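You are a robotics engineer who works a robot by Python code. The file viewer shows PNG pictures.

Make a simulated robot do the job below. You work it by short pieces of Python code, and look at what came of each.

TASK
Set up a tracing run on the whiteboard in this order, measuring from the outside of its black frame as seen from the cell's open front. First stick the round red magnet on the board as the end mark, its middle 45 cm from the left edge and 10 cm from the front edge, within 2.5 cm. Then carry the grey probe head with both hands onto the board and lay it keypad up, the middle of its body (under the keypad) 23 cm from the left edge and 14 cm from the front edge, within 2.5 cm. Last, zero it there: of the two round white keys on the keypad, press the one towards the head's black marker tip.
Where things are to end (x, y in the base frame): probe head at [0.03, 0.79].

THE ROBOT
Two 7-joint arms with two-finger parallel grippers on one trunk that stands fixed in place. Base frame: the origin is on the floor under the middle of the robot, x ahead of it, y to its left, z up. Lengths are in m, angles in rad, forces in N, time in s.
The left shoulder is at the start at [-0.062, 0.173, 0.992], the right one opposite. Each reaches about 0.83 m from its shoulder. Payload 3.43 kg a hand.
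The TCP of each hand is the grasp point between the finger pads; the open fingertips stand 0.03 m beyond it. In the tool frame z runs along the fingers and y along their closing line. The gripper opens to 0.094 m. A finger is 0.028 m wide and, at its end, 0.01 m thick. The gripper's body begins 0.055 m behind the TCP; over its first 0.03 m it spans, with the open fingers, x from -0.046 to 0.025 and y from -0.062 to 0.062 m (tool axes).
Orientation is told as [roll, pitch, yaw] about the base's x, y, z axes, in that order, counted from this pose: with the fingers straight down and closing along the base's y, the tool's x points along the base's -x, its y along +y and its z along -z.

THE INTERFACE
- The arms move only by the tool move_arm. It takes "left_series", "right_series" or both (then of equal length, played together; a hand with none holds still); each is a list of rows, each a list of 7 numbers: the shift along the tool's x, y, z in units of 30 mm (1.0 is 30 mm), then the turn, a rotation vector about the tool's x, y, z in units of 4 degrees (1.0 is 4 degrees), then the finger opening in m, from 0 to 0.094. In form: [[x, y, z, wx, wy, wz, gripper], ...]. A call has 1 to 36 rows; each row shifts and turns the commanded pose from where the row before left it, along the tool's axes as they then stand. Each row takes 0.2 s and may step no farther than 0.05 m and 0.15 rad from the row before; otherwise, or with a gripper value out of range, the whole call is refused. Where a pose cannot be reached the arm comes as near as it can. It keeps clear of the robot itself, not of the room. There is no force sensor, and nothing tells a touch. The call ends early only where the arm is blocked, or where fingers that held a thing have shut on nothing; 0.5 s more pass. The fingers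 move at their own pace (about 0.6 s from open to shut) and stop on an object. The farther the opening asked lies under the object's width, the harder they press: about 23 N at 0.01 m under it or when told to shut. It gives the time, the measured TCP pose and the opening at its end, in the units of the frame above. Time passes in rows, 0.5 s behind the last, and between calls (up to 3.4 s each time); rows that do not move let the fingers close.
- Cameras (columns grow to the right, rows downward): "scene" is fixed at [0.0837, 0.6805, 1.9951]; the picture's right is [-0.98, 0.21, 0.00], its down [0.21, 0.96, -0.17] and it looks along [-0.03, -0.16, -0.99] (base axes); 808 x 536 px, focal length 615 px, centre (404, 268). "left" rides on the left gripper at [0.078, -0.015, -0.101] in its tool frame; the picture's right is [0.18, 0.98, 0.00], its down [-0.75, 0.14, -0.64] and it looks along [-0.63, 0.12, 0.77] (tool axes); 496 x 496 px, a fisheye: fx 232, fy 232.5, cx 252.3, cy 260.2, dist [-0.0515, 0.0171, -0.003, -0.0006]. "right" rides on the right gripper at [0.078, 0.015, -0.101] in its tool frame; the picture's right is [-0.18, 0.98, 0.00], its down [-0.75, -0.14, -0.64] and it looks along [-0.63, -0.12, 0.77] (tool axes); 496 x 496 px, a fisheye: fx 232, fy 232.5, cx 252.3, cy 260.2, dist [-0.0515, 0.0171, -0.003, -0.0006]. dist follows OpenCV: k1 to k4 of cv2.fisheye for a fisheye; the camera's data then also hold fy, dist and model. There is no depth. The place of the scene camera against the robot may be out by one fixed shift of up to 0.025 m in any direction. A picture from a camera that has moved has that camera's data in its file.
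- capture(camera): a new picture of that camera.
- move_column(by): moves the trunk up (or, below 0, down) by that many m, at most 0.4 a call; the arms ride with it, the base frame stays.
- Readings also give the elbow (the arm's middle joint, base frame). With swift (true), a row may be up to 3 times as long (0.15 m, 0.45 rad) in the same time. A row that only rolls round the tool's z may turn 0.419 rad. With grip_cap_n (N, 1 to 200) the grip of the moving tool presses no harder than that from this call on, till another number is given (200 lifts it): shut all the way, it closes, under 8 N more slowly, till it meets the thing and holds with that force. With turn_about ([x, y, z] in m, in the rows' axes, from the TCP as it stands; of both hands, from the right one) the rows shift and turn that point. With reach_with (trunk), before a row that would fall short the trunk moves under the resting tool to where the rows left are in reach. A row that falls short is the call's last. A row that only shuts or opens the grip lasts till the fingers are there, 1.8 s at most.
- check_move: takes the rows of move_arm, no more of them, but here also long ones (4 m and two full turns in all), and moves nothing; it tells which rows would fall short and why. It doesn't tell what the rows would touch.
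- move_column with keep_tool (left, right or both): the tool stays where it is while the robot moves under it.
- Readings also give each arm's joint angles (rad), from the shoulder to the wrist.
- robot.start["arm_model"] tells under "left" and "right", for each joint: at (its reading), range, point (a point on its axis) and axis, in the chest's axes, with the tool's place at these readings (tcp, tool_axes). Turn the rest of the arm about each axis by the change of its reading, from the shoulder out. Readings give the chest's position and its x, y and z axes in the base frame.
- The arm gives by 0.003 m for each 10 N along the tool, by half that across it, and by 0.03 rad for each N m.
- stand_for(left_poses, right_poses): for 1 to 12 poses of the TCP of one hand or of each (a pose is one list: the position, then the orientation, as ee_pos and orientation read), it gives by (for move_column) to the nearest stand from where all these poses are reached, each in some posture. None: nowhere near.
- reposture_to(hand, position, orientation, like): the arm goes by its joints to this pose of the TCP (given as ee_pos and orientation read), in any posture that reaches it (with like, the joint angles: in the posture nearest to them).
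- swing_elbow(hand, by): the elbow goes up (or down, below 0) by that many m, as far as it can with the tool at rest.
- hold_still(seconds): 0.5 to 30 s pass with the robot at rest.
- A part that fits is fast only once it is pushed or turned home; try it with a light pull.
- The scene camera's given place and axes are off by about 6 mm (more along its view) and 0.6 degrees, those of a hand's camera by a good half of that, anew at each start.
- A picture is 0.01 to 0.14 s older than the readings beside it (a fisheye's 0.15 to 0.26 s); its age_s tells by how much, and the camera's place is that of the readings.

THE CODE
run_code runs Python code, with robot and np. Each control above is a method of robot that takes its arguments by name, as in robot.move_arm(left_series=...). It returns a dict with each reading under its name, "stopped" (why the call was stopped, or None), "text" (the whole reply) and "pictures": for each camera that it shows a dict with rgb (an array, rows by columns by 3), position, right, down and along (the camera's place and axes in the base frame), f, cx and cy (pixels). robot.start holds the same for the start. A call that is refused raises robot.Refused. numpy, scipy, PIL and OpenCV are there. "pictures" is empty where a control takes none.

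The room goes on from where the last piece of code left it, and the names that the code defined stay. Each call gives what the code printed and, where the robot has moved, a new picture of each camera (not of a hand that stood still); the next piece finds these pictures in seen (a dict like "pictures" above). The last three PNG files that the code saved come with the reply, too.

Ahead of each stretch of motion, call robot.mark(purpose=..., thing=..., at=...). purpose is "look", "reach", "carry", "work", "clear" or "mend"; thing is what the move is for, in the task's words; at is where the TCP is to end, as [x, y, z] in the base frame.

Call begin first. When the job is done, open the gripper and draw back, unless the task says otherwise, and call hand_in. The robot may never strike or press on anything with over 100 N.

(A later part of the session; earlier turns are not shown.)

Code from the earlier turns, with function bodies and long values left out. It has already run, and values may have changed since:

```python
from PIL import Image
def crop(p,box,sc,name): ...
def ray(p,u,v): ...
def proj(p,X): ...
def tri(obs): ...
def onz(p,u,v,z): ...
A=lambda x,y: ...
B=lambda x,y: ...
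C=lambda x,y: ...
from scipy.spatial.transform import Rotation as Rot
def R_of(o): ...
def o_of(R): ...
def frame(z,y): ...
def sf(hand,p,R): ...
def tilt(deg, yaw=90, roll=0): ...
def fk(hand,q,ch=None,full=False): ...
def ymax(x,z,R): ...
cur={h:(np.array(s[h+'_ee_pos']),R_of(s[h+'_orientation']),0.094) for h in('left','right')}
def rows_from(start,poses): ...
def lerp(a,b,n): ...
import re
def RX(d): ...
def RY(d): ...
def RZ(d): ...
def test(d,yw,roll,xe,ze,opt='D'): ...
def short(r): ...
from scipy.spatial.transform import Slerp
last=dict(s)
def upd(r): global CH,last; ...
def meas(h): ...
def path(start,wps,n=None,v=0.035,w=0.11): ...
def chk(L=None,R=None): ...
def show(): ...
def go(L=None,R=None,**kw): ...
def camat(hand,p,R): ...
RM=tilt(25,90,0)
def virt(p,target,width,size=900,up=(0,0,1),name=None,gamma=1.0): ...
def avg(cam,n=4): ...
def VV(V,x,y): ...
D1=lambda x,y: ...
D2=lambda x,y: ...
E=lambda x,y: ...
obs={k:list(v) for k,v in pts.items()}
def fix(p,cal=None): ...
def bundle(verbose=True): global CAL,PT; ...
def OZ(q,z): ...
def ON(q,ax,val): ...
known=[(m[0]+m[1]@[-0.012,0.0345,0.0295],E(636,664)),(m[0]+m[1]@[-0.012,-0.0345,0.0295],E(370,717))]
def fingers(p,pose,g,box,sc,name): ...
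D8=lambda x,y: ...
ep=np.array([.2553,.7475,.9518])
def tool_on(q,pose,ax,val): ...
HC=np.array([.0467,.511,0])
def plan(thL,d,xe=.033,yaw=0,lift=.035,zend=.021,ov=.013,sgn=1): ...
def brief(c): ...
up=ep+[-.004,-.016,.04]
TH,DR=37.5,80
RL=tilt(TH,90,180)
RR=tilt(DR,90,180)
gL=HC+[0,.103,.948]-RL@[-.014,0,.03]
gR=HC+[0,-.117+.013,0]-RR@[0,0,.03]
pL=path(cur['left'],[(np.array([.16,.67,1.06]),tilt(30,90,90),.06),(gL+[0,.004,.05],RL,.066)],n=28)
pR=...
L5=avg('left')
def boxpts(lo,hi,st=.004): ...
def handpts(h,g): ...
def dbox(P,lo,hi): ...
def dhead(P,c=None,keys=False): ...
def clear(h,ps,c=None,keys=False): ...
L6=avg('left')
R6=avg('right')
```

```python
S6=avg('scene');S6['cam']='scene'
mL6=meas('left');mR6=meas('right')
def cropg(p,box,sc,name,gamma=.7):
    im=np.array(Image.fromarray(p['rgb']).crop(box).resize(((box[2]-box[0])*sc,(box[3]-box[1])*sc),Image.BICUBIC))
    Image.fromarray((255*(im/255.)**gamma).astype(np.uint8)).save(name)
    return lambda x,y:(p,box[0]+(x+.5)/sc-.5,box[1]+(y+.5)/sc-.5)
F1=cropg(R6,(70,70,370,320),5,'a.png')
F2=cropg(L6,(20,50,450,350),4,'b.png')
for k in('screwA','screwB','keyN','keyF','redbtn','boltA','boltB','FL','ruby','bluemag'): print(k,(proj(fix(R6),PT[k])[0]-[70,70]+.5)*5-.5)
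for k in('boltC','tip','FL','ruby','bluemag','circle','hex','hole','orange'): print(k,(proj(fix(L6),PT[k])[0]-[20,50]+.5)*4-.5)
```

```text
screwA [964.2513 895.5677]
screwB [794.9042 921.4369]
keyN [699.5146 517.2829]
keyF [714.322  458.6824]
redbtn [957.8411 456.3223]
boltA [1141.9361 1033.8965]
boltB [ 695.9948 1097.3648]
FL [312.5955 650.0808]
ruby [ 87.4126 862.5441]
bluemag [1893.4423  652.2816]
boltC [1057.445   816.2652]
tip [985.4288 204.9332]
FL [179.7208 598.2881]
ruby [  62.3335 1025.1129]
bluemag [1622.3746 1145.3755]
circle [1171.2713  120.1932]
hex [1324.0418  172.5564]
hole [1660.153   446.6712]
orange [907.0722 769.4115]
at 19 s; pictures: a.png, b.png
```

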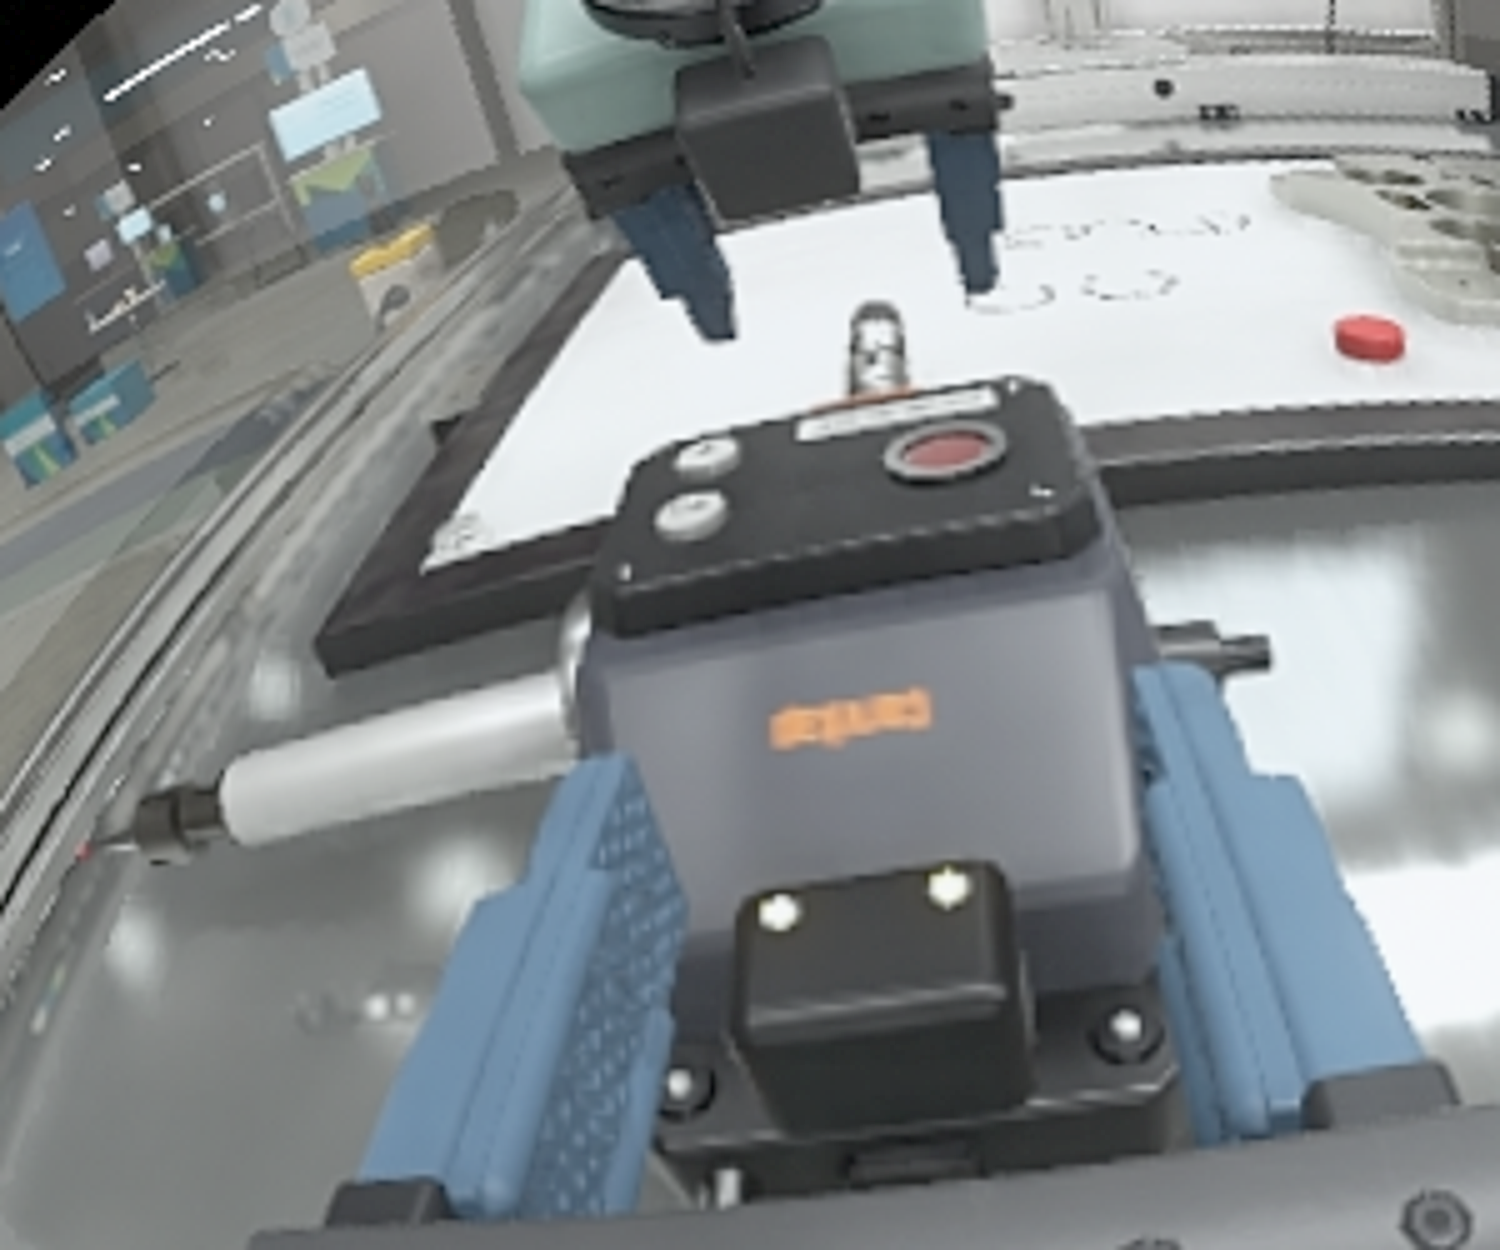

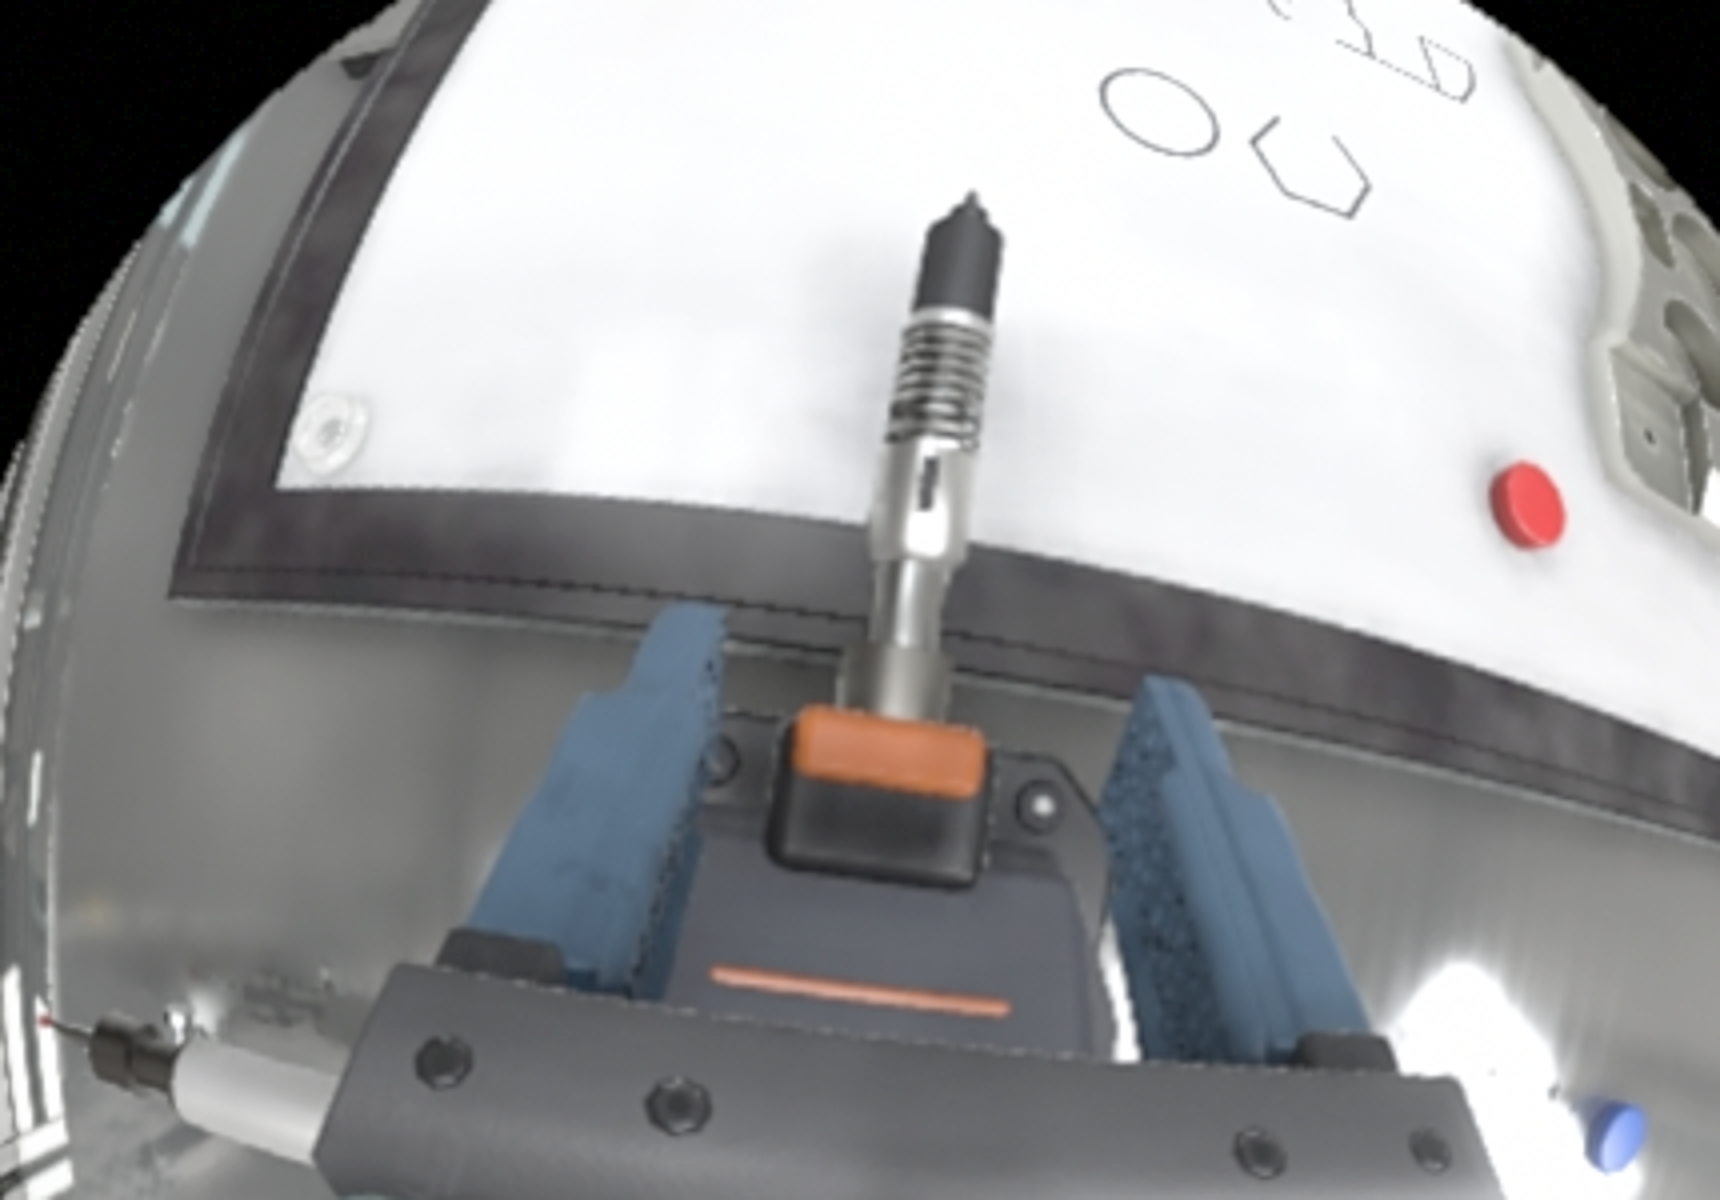

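```python
for k,q in dict(screwA=(948,887),screwB=(779,912),keyN=(691,508),keyF=(707,450),redbtn=(945,448),boltA=(1126,1023),boltB=(680,1085),FL=(314,643),ruby=(84,851),kpNR=(1042,490),kpNL=(626,571),kpFR=(1013,384),logo=(850,718)).items(): obs[k].append(F1(*q))
for k,q in dict(boltC=(1042,805),tip=(973,191),FL=(167,596),ruby=(45,1021),bluemag=(1622,1137),circle=(1160,110),hole=(1651,437),orange=(888,752)).items(): obs[k].append(F2(*q))
obs['white']=[C(1069,701),F1(423,572),F2(276,488)]
obs['mag2']=[(S6,308,438),F1(1371,329),F2(1532,503),(L5,247.5,188.5)]
known+= [(mL6[0]+mL6[1]@[-0.012,0.0328+.004,0.0295],F1(981,293)),(mL6[0]+mL6[1]@[-0.012,-0.0328-.004,0.0295],F1(719,338))]
known+= [(mL6[0]+mL6[1]@[0.0125,0.0328+.004,0.0295],F2(1168,679)),(mL6[0]+mL6[1]@[0.0125,-0.0328-.004,0.0295],F2(700,604))]
known+= [(mR6[0]+mR6[1]@[0.0125,0.0324+.004,0.0295],F1(1170,664)),(mR6[0]+mR6[1]@[0.0125,-0.0324-.004,0.0295],F1(605,756))]
bundle()
zt=PT['screwA'][2]-.001
print('near block top front',OZ(F1(748,1030),zt-.001),OZ(F1(1008,995),zt-.001),'bottom',OZ(F1(790,1130),zt-.031),OZ(F1(1030,1102),zt-.031))
print('body foot',OZ(F1(1100,985),zt-.031),OZ(F1(700,1040),zt-.031))
print('far block',[OZ(F2(*q),zt) for q in((797,706),(989,730),(768,866),(980,889))],'body end',OZ(F2(1020,847),zt-.031))
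```

```text
{'scene': array([ 0.0099, -0.0131, -0.0041, -0.0051, -0.001 , -0.0072]), 'left': array([ 0.0001, -0.0024,  0.0014, -0.0006,  0.0046,  0.0017]), 'right': array([ 0.0042, -0.0001, -0.0026, -0.0068, -0.0034, -0.0085])}
redmag [0.2361 0.5389 0.9104] sd [0.0005 0.0011 0.0014] [0.4, 0.9, 0.8, 0.6]
bluemag [0.3707 0.5216 0.9107] sd [0.0009 0.0007 0.0013] [0.1, 1.1, 1.0, 1.8, 0.7, 0.5]
redbtn [0.0692 0.5023 1.0002] sd [0.0005 0.0007 0.0008] [0.1, 0.1, 0.2, 0.2]
keyN [0.0175 0.494  1.0018] sd [0.0006 0.0007 0.0007] [0.1, 0.2, 0.1, 0.1, 0.1]
keyF [0.0172 0.5223 1.0019] sd [0.0006 0.0007 0.0007] [0.1, 0.3, 0.4, 0.2, 0.2]
screwA [0.0595 0.4158 0.9646] sd [0.0005 0.0007 0.0009] [0.3, 0.5, 0.4, 0.2]
screwB [0.0313 0.4157 0.9646] sd [0.0006 0.0006 0.0009] [0.1, 0.4, 0.1, 0.2]
boltA [0.0858 0.4038 0.9374] sd [0.0005 0.0006 0.001 ] [0.4, 0.3, 0.3, 0.1]
boltB [0.0053 0.4034 0.9362] sd [0.0007 0.0008 0.0014] [0.2, 0.4, 0.3]
orange [0.044  0.6241 0.9639] sd [0.0005 0.0007 0.0019] [0.6, 0.3, 0.3]
tip [0.0434 0.7846 0.9449] sd [0.0006 0.0013 0.0018] [0.1, 0.3, 0.2]
plug [0.1308 0.4917 0.9461] sd [0.0006 0.0007 0.0009] [0.9, 0.5, 0.1, 0.2]
logo [0.0455 0.4489 0.976 ] sd [0.0005 0.0007 0.0008] [0.2, 0.7, 0.3, 0.2]
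circle [0.106  0.8768 0.9119] sd [0.0007 0.0015 0.0018] [0.1, 0.2, 0.1]
hex [0.1688 0.8781 0.911 ] sd [0.001  0.0016 0.0027] [0.1, 0.1]
hole [0.328  0.8092 0.9284] sd [0.0012 0.0011 0.0017] [0.0, 0.0, 0.0]
ruby [-0.2185  0.5095  0.9452] sd [0.0012 0.0009 0.0013] [0.2, 0.8, 0.1, 0.7]
kpNR [0.086  0.4828 0.9976] sd [0.0005 0.0006 0.0007] [0.3, 0.9, 0.5, 0.1, 0.0]
kpFR [0.086  0.5386 0.9977] sd [0.0005 0.0007 0.0007] [0.3, 0.7, 0.3, 0.2, 0.0]
kpNL [0.004  0.4824 0.9971] sd [0.0007 0.0008 0.0009] [0.3, 0.7, 0.5, 0.2]
FL [-0.1966  0.6501  0.916 ] sd [0.0012 0.0011 0.0015] [0.5, 0.3, 0.7, 0.5]
pin [0.0138 0.3708 0.9269] sd [0.0012 0.0007 0.0015] [1.0, 0.6, 0.2]
FR [0.6977 0.6544 0.9134] sd [0.0028 0.0013 0.0036] [0.1, 0.2]
side1 [0.1064 0.459  0.9455] sd [0.0016 0.001  0.0013] [0.6, 0.3]
side2 [0.1052 0.5641 0.9454] sd [0.0018 0.0022 0.0015] [0.2, 0.1]
boltC [0.0844 0.6187 0.9372] sd [0.0004 0.0006 0.0009] [0.3, 0.1, 0.1, 0.2]
white [-0.1577  0.6864  0.9149] sd [0.0013 0.0012 0.0019] [0.4, 1.5, 0.4]
mag2 [0.2556 0.7535 0.9216] sd [0.0005 0.0008 0.0012] [0.4, 0.5, 0.3, 0.2]
known [-0.0668 -0.6448]
known [ 0.5163 -0.6056]
known [-0.3347 -0.3982]
known [-1.7989 -1.8032]
known [-1.0459 -2.1004]
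known [-0.6079 -1.9476]
known [ 1.9885 -1.605 ]
known [0.2778 3.739 ]
known [3.7087 3.5039]
known [-4.1956  0.6923]
known [ 0.4    -0.2429]
near block top front [0.0267 0.3935 0.9626] [0.0673 0.3937 0.9626] bottom [0.0253 0.3935 0.9326] [0.0676 0.3935 0.9326]
body foot [0.0825 0.4165 0.9326] [0.0066 0.4158 0.9326]
far block [array([0.0236, 0.6311, 0.9636]), array([0.0642, 0.6321, 0.9636]), array([0.0223, 0.5973, 0.9636]), array([0.0672, 0.5986, 0.9636])] body end [0.0813 0.6077 0.9326]
at 19 s; pictures: none, as the robot has not moved
```

```python
known=known[:7];obs['mag2']=obs['mag2'][:3]
bundle(False)
for k in('screwA','screwB','orange','boltA','boltC','keyN','keyF','FL','mag2','kpNL','kpFR','circle'): print(k,PT[k])
HC=np.array([(PT['screwA'][0]+PT['screwB'][0]+2*PT['orange'][0])/4,(PT['boltA'][1]+PT['boltC'][1])/2,0]);print(HC)
gL=HC+[0,.1035,.948]-RL@[-.014,0,.03]
gR=HC+[0,-.1175+.013,0]-RR@[0,0,.03];gR[2]=.940-(RR@[-.014,0,.03])[2]
print(gL,gR)
pL=path(cur['left'],[(gL,RL,.06)],n=6);pR=path(cur['right'],[(gR+[.001,-.001,.022],RR,.063),(gR,RR,.06)],n=6)
c=chk(pL,pR);print(c);assert 'every row' in c and abs(HC[0]-.045)<.003 and abs(HC[1]-.511)<.002
robot.mark(purpose='reach',thing='grey probe head',at=gL.tolist())
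r=go(pL,pR)
L7=avg('left');L7['cam']='left';R7=avg('right');R7['cam']='right'
F1=cropg(R7,(120,90,370,320),5,'a.png')
F2=cropg(L7,(130,130,370,330),5,'b.png')
```

```text
{'scene': array([ 0.0091, -0.0131, -0.0059, -0.0053,  0.0002, -0.0072]), 'left': array([-0.0005, -0.0035,  0.0013, -0.0024,  0.0053,  0.0026]), 'right': array([ 0.0046,  0.0009, -0.0027, -0.0056, -0.0046, -0.0092])}
screwA [0.0594 0.4158 0.9636]
screwB [0.0311 0.4156 0.9636]
orange [0.0435 0.6249 0.9626]
boltA [0.0857 0.4038 0.9363]
boltC [0.0842 0.6193 0.9364]
keyN [0.0172 0.494  1.0012]
keyF [0.017  0.5223 1.0013]
FL [-0.1975  0.6509  0.9153]
mag2 [0.2551 0.7539 0.9217]
kpNL [0.0037 0.4825 0.9964]
kpFR [0.086  0.5388 0.9971]
circle [0.1059 0.8779 0.9111]
[0.0444 0.5115 0.    ]
[0.0444 0.6079 0.9803] [0.0444 0.3775 0.959 ]
every row is in reach
stopped: None {"left joints allow a turn about the tool's z of": [0.524, -1.92], "right joints allow a turn about the tool's z of": [2.269, -4.712]}
left [0.0453 0.6078 0.9802] err [ 0.0009 -0.0001 -0.0001] roterr deg [-0.2   0.09 -0.11] g 0.0596 q [1.443, -0.255, 0.168, 2.138, -0.387, 0.271, -2.485] elbow [-0.0134, 0.2371, 1.3072]
right [0.0458 0.378  0.958 ] err [ 0.0014  0.0005 -0.001 ] roterr deg [ 0.27  0.03 -0.36] g 0.0587 q [-0.276, 1.623, 1.26, 2.121, 0.271, -0.871, 1.276] elbow [0.2352, -0.0512, 0.9605]
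chest [-0.0915, -0.0012, 0.9961] [0.9885, 0.0, -0.1511] t 21.1
at 21 s; pictures: scene, right, left, a.png, b.png
```

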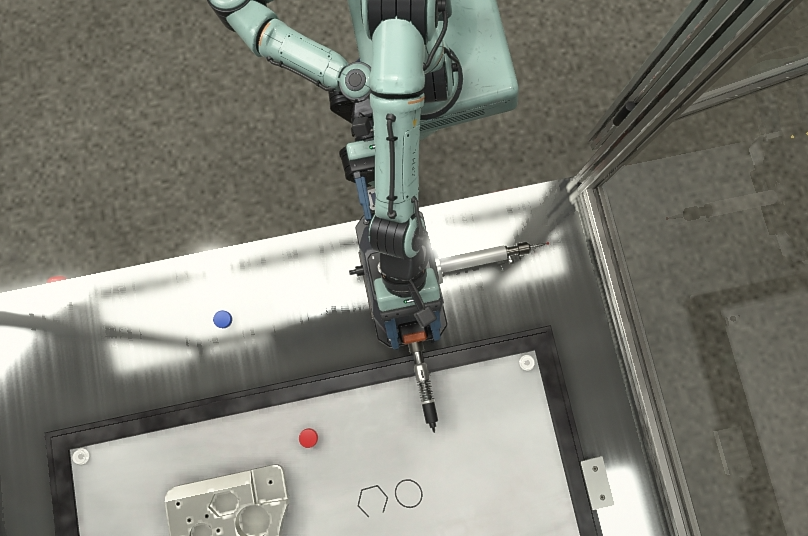

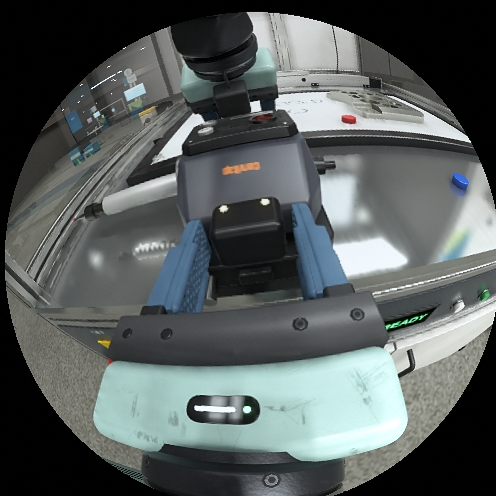

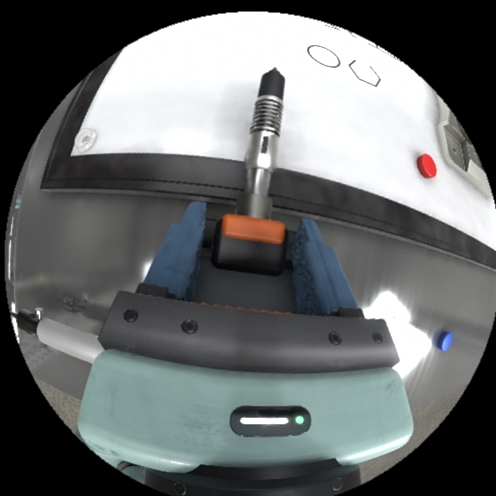

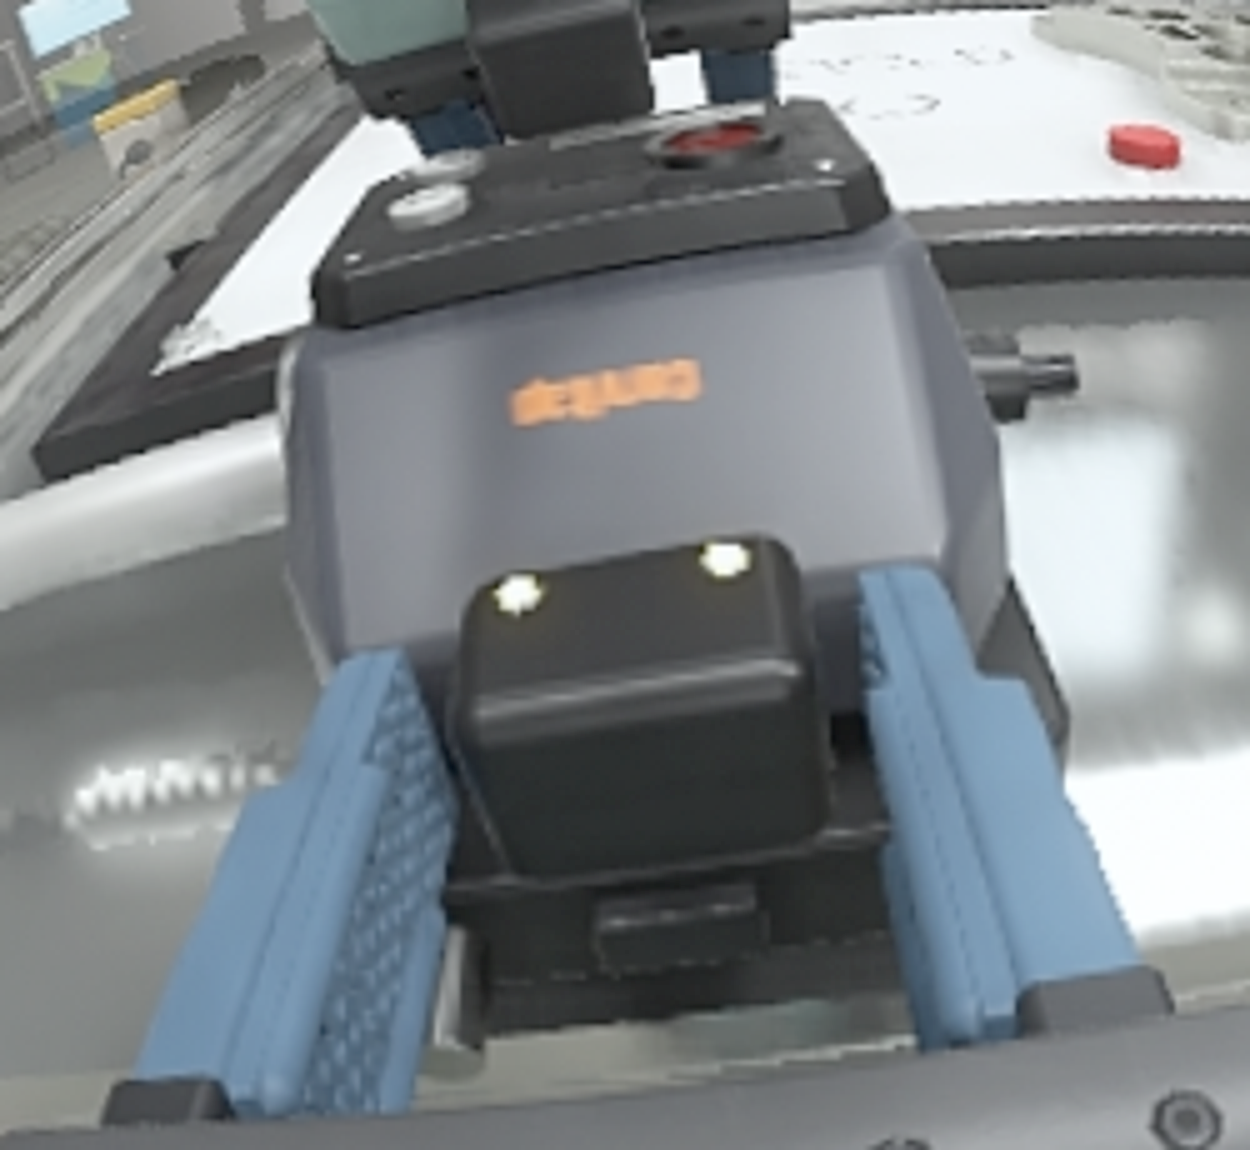

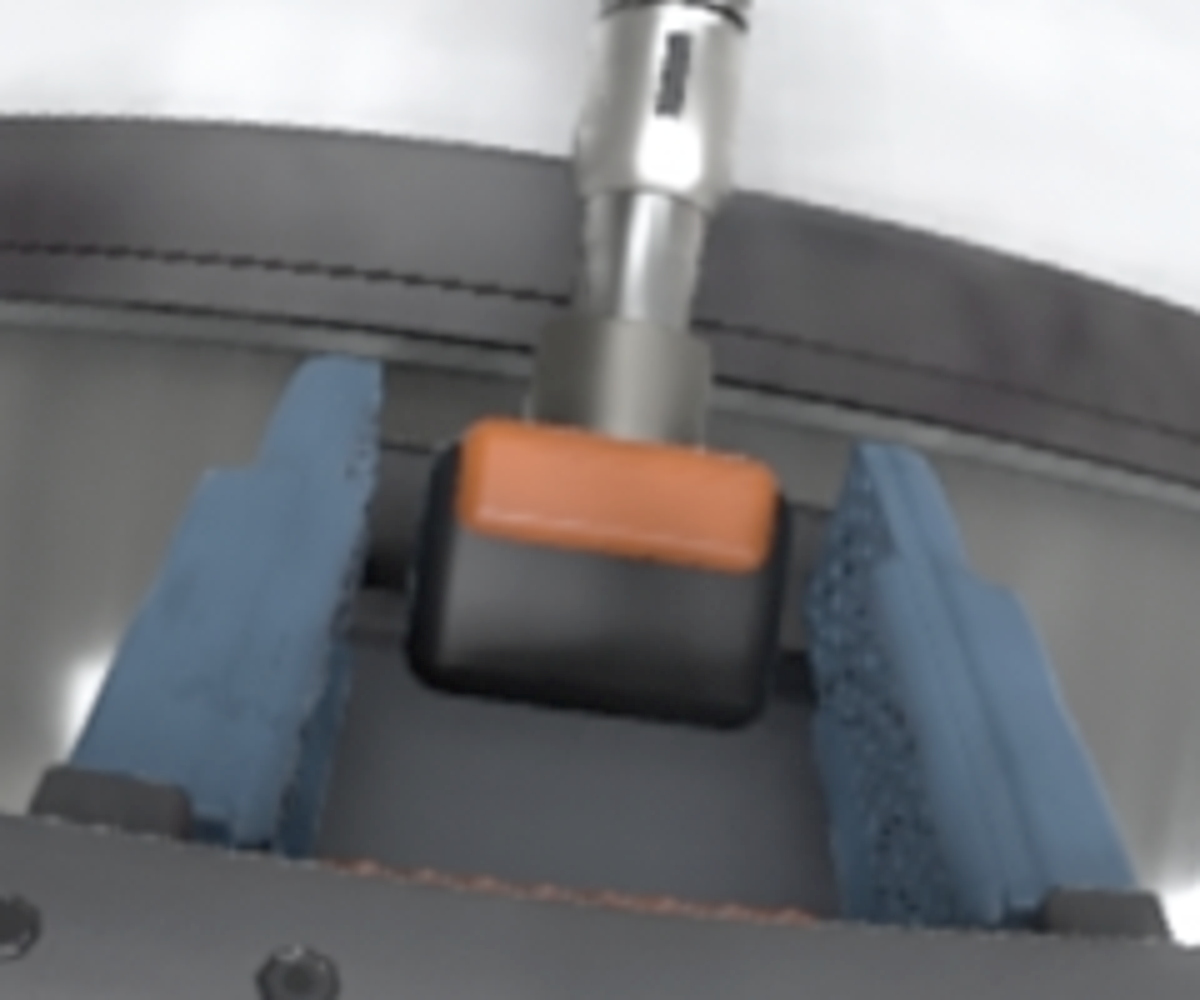

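```python
GC=.03
def at(c,yw=0,g=GC):
    M=RZ(yw);c=np.array(c,float);return (c+M@(gL-HC),M@RL,g),(c+M@(gR-HC),M@RR,g)
def brief2(c,n0,y0):
    return [(h,int(a)-n0,round(y0+.002*(int(a)-n0)-float(b),4),w[-16:]) for h,a,w,b in re.findall(r'(left|right) hand would fall short: [^(]*\(row (\d+): (.*?); short by ([\d.]+) m',c)]
I3=np.eye(3)
for lift in(.04,.05):
 for xm in(.045,.065):
  for xe,yaw in((.033,0),(.038,0),(.042,0),(.033,3),(.038,3)):
    hp=path((HC,I3,0),[(HC+[0,0,lift-.01],I3,0),(np.array([xm,.62,lift]),I3,yaw/2),(np.array([xe,.75,.032]),I3,yaw)],n=18)
    hp+=[(np.array([xe,.75+.002*i,max(.02,.032-.002*i)]),I3,yaw) for i in range(1,17)]
    seq=[at(p,y) for p,_,y in hp]
    print(lift,xm,xe,yaw,brief2(chk([a for a,b in seq],[b for a,b in seq]),18,.75))
```

```text
0.04 0.045 0.033 0 []
0.04 0.045 0.038 0 []
0.04 0.045 0.042 0 []
0.04 0.045 0.033 3 []
0.04 0.045 0.038 3 []
0.04 0.065 0.033 0 []
0.04 0.065 0.038 0 []
0.04 0.065 0.042 0 []
0.04 0.065 0.033 3 []
0.04 0.065 0.038 3 []
0.05 0.045 0.033 0 []
0.05 0.045 0.038 0 []
0.05 0.045 0.042 0 []
0.05 0.045 0.033 3 []
0.05 0.045 0.038 3 []
0.05 0.065 0.033 0 []
0.05 0.065 0.038 0 []
0.05 0.065 0.042 0 []
0.05 0.065 0.033 3 []
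0.05 0.065 0.038 3 []
at 21 s; pictures: scene
```

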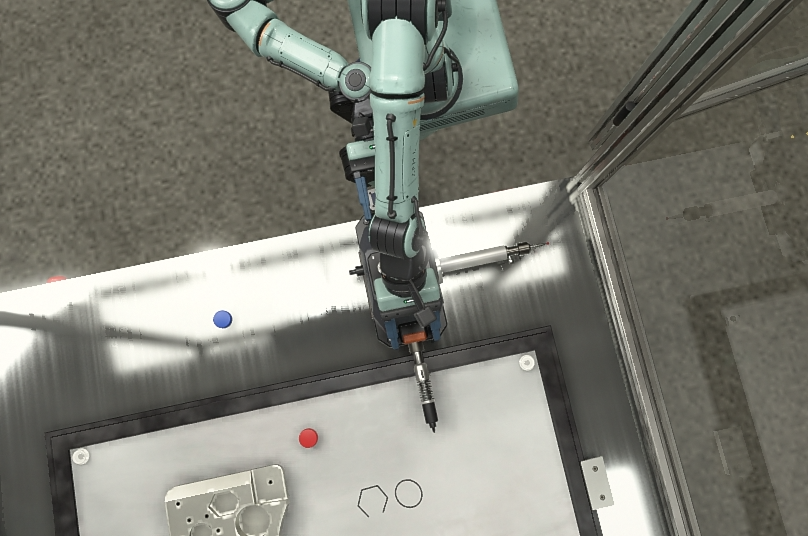

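```python
for st in(.002,.003,.004):
    hp=path((HC,I3,0),[(HC+[0,0,.03],I3,0),(np.array([.045,.62,.04]),I3,0),(np.array([.036,.75,.032]),I3,0)],n=18)
    hp+=[(np.array([.036,.75+st*i,max(.02,.032-.002*i)]),I3,0) for i in range(1,17)]
    seq=[at(p,y) for p,_,y in hp]
    print(st,chk([a for a,b in seq],[b for a,b in seq]))
shR=fk('right',last['right_joint angles'],full=True)[2][1];shL=fk('left',last['left_joint angles'],full=True)[2][1];print(shR,shL)
for h in('left','right'):
    f=fk(h,last[h+'_joint angles'],full=True);P=f[2]
    print(h,f[0]-meas(h)[0],np.linalg.norm(P[3]-P[1]),np.linalg.norm(P[5]-P[3]),np.linalg.norm(f[0]-P[5]))
for y in(.75,.76,.765,.77,.775,.78,.785):
    a,b=at([.036,y,.02]);wl=a[0]-.205*a[1][:,2];wr=b[0]-.205*b[1][:,2]
    D=np.linalg.norm(wr-shR);u=(wr-shR)/D;al=(D*D+.3243**2-.2997**2)/(2*D);hh=np.sqrt(max(0,.3243**2-al**2))
    n=(shR+u*((shL-shR)@u))-shL;n/=np.linalg.norm(n);e=shR+u*al+n*hh
    seg=e+np.linspace(0,1,50)[:,None]*(wr-e)
    print(y,'left',round(np.linalg.norm(wl-shL),4),'right',round(D,4),'elbow',e,'to left shoulder',np.linalg.norm(e-shL).round(3),np.linalg.norm(seg-shL,axis=1).min().round(3))
```

```text
0.002 every row is in reach
0.003 right hand would fall short: row 25, 27, 29, 31, 32 (row 25: the arm would meet the other arm; short by 0.003 m and 0.0 rad)
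0.004 left hand would fall short: row 30, 31, 32, 33, 34 (row 30: joint 7 at its end (1 is at the shoulder); short by 0.003 m and 0.0 rad) | right hand would fall short: row 23, 24, 25, 26, 27, 28, 33, 34 (row 23: the arm would meet the other arm; short by 0.005 m and 0.0 rad)
[-0.0618 -0.1746  0.9916] [-0.0618  0.1722  0.9916]
left [-0.0011 -0.0011  0.    ] 0.32435541789819966 0.2997624470040388 0.20494049188708058
right [-0.0005 -0.0008 -0.0008] 0.3243378414796625 0.299687333344383 0.20507183101727347
0.75 left 0.5837 right 0.5972 elbow [0.0759 0.1172 1.024 ] to left shoulder 0.152 0.133
0.76 left 0.5931 right 0.6071 elbow [0.0584 0.1253 1.0199] to left shoulder 0.132 0.12
0.765 left 0.5979 right 0.612 elbow [0.0475 0.1296 1.0173] to left shoulder 0.12 0.111
0.77 left 0.6026 right 0.6169 elbow [0.034  0.1344 1.0141] to left shoulder 0.106 0.099
0.775 left 0.6073 right 0.6218 elbow [0.0139 0.1402 1.0094] to left shoulder 0.084 0.08
0.78 left 0.612 right 0.6268 elbow [-0.011   0.1468  1.0035] to left shoulder 0.058 0.056
0.785 left 0.6168 right 0.6317 elbow [-0.011   0.1492  1.0035] to left shoulder 0.057 0.055
at 21 s; pictures: scene
```

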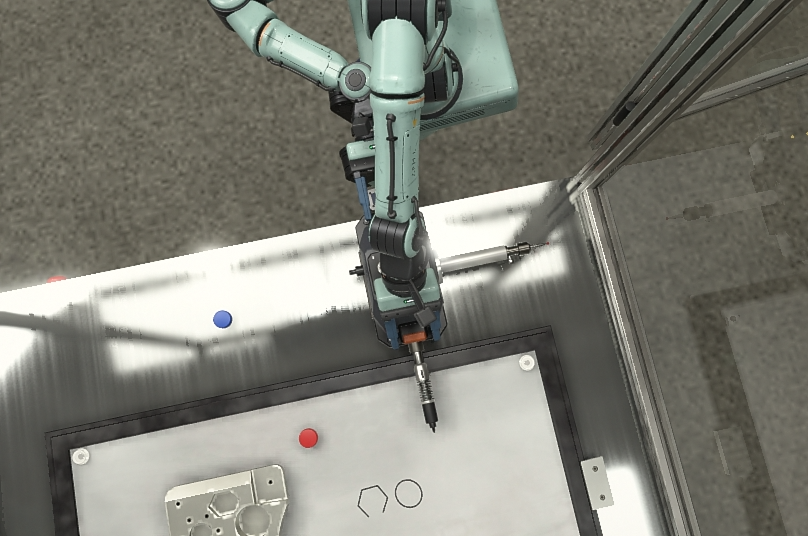

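```python
robot.mark(purpose='reach',thing='grey probe head',at=gL.tolist())
a,b=at(HC)
r=go([a],[b])
assert .038<last['left_gripper_width']<.048 and .038<last['right_gripper_width']<.048
L8=avg('left');L8['cam']='left';R8=avg('right');R8['cam']='right';mL8=meas('left');mR8=meas('right')
hp=path((HC,I3,0),[(HC+[0,.002,.025],I3,0),(HC+[0,.015,.045],I3,0)],n=7)
seq=[at(p,y) for p,_,y in hp]
c=chk([a for a,b in seq],[b for a,b in seq]);print(c);assert 'every row' in c
robot.mark(purpose='carry',thing='grey probe head',at=at([.033,.786,.018])[0][0].tolist())
r=go([a for a,b in seq],[b for a,b in seq])
L9=avg('left');L9['cam']='left';R9=avg('right');R9['cam']='right'
def pair(p,q,box,sc,name):
    ims=[np.array(Image.fromarray(x['rgb']).crop(box).resize(((box[2]-box[0])*sc,(box[3]-box[1])*sc),Image.BICUBIC)) for x in(p,q)]
    Image.fromarray((255*(np.hstack(ims)/255.)**.7).astype(np.uint8)).save(name)
pair(R8,R9,(60,80,360,320),3,'a.png');pair(L8,L9,(100,50,400,330),3,'b.png')
```

```text
stopped: None {"left joints allow a turn about the tool's z of": [0.524, -1.92], "right joints allow a turn about the tool's z of": [2.269, -4.712]}
left [0.0457 0.6079 0.9804] err [0.0013 0.     0.0001] roterr deg [-0.31  0.05 -0.09] g 0.0479 q [1.442, -0.255, 0.166, 2.138, -0.386, 0.271, -2.487] elbow [-0.0134, 0.2371, 1.3072]
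right [0.0459 0.3781 0.958 ] err [ 0.0015  0.0006 -0.001 ] roterr deg [ 0.27  0.04 -0.3 ] g 0.0479 q [-0.276, 1.623, 1.26, 2.121, 0.271, -0.871, 1.276] elbow [0.2352, -0.0512, 0.9605]
chest [-0.0914, -0.0012, 0.9961] [0.9885, 0.0, -0.1512] t 21.7
every row is in reach
stopped: None {"left joints allow a turn about the tool's z of": [1.047, -2.443], "right joints allow a turn about the tool's z of": [2.269, -4.887]}
left [0.0442 0.6241 1.0247] err [-0.0002  0.0012 -0.0006] roterr deg [-0.49  0.09  0.11] g 0.048 q [1.365, -0.278, 0.079, 1.998, -0.255, 0.431, -2.646] elbow [-0.0204, 0.2334, 1.3055]
right [0.0459 0.3944 1.0035] err [ 0.0015  0.0019 -0.0005] roterr deg [-0.19  0.07  0.04] g 0.048 q [-0.358, 1.527, 1.328, 2.051, 0.419, -0.852, 1.258] elbow [0.2312, -0.0384, 1.0038]
chest [-0.0907, 0.001, 0.9963] [0.9885, -0.0001, -0.1513] t 23.8
at 24 s; pictures: scene, right, left, a.png, b.png
```

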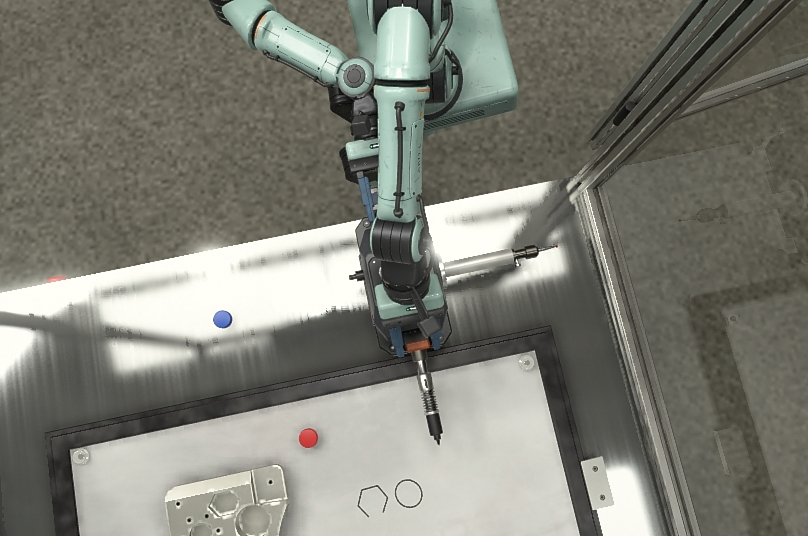

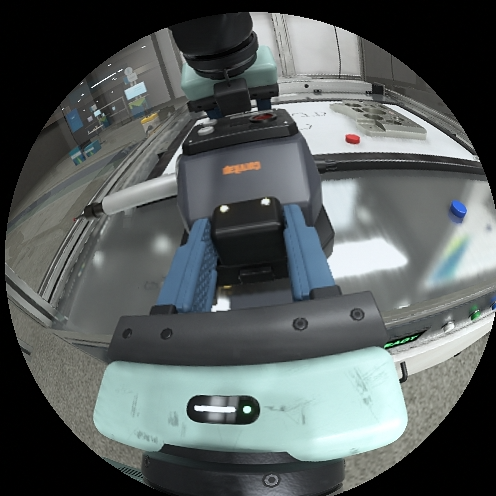

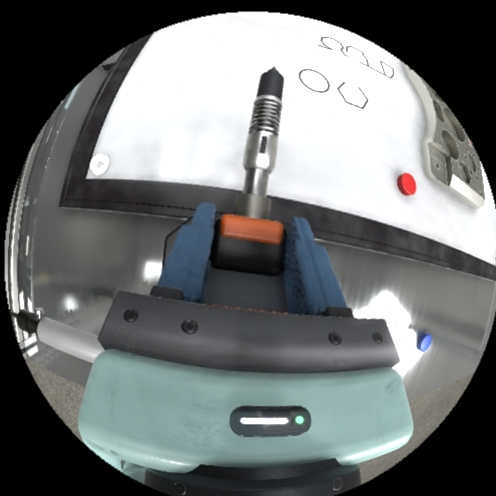

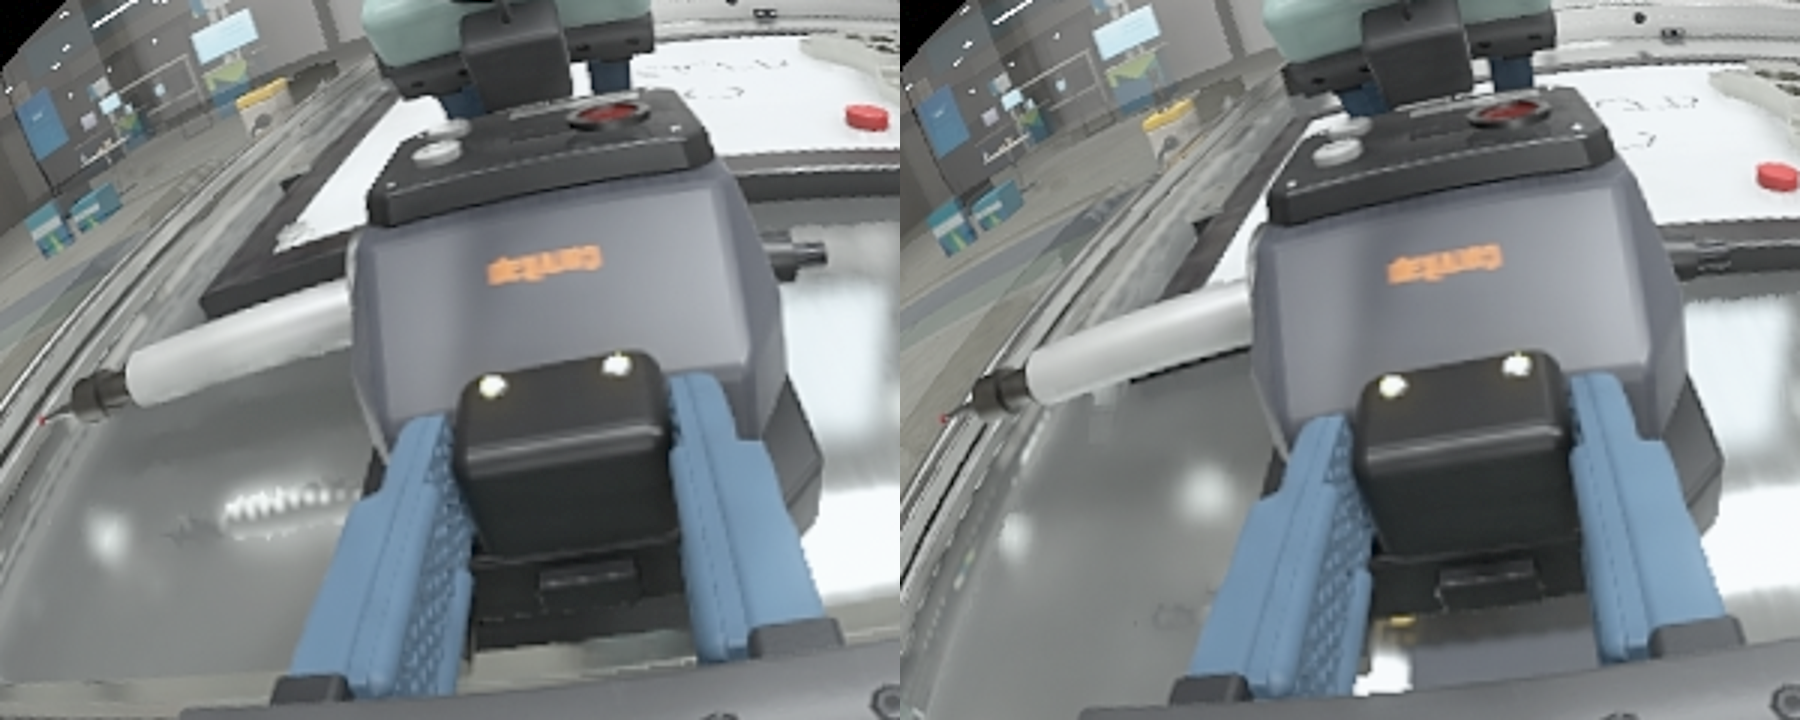

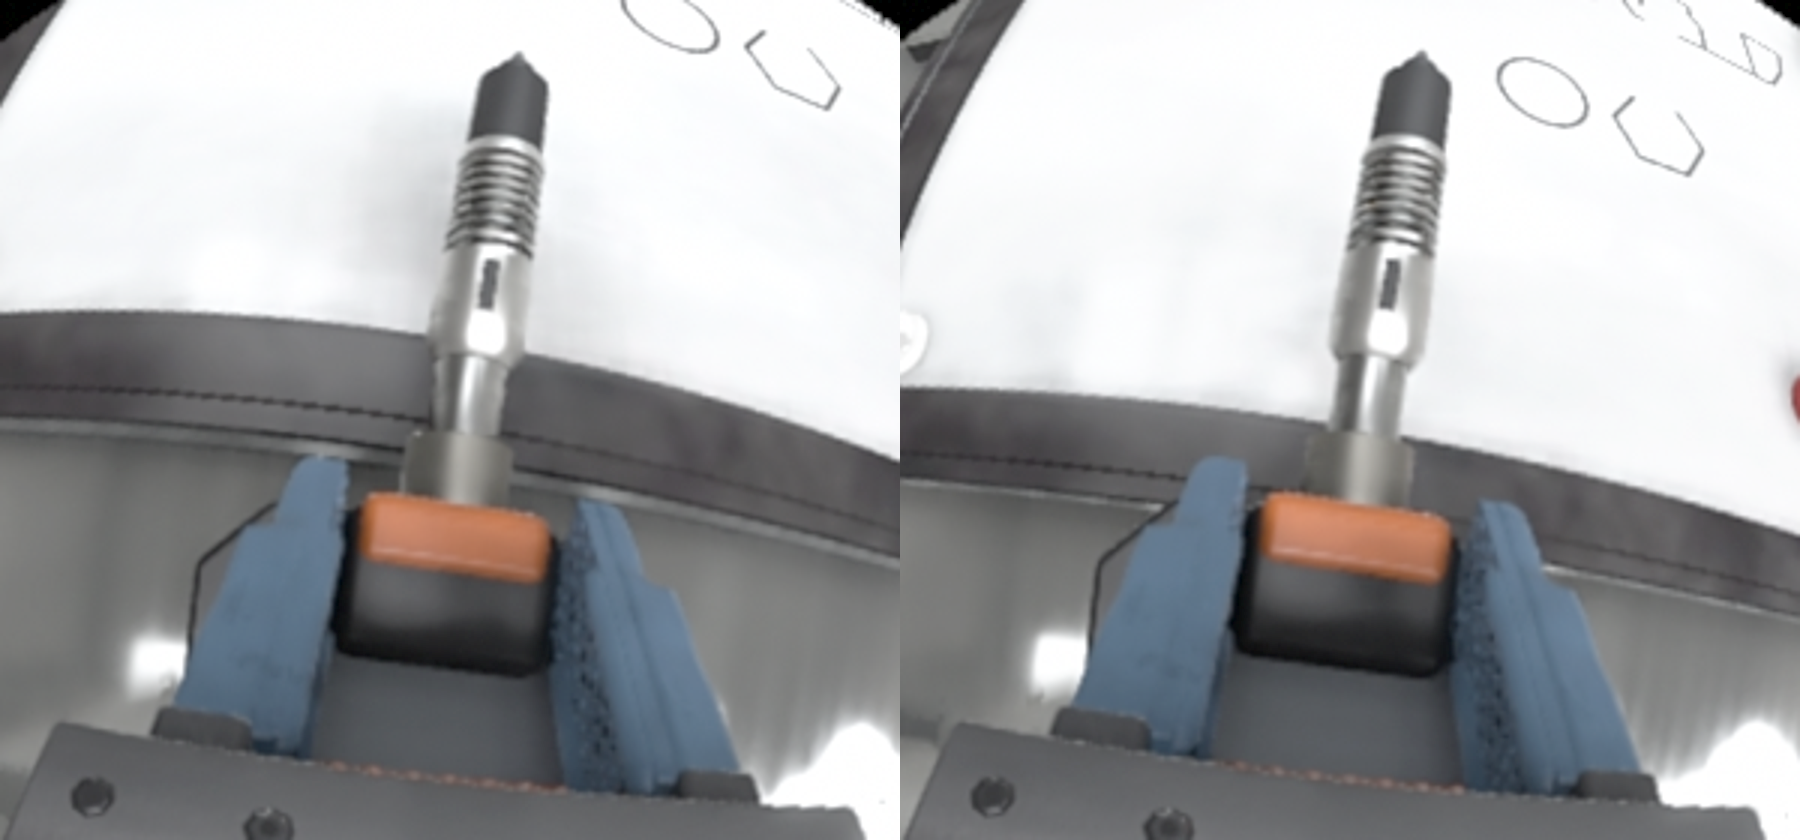

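```python
c0=HC+[0,.015,.045]
hp=path((c0,I3,0),[(np.array([.042,.64,.05]),I3,0),(np.array([.036,.735,.043]),I3,0),(np.array([.035,.756,.03]),I3,0)],v=.018)
seq=[at(p,y) for p,_,y in hp]
c=chk([a for a,b in seq],[b for a,b in seq]);print(len(seq),c);assert 'every row' in c
robot.mark(purpose='carry',thing='grey probe head',at=at([.033,.786,.018])[0][0].tolist())
r=go([a for a,b in seq],[b for a,b in seq])
L10=avg('left');L10['cam']='left';R10=avg('right');R10['cam']='right';S10=avg('scene');S10['cam']='scene'
pair(R9,R10,(60,80,360,320),3,'a.png');pair(L9,L10,(100,50,400,330),3,'b.png')
_=cropg(S10,(280,0,540,330),4,'c.png',.8)
```

```text
15 every row is in reach
stopped: None {"left joints allow a turn about the tool's z of": [0.175, -5.585], "right joints allow a turn about the tool's z of": [1.571, -2.618]}
left [0.0357 0.853  1.0095] err [ 0.0007  0.0007 -0.0008] roterr deg [-0.37  0.   -0.13] g 0.048 q [1.398, 0.468, -0.045, 0.881, 0.03, 0.784, -2.983] elbow [-0.0027, 0.4309, 1.1787]
right [0.036  0.6242 0.9857] err [ 0.001   0.0022 -0.0033] roterr deg [-0.24  0.15  0.03] g 0.048 q [-1.075, 1.695, 1.122, 0.754, 0.812, -0.272, 0.967] elbow [0.068, 0.1223, 1.0215]
chest [-0.0907, 0.0014, 0.9963] [0.9885, -0.0002, -0.1513] t 27.6
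at 28 s; pictures: scene, right, left, a.png, b.png, c.png
```

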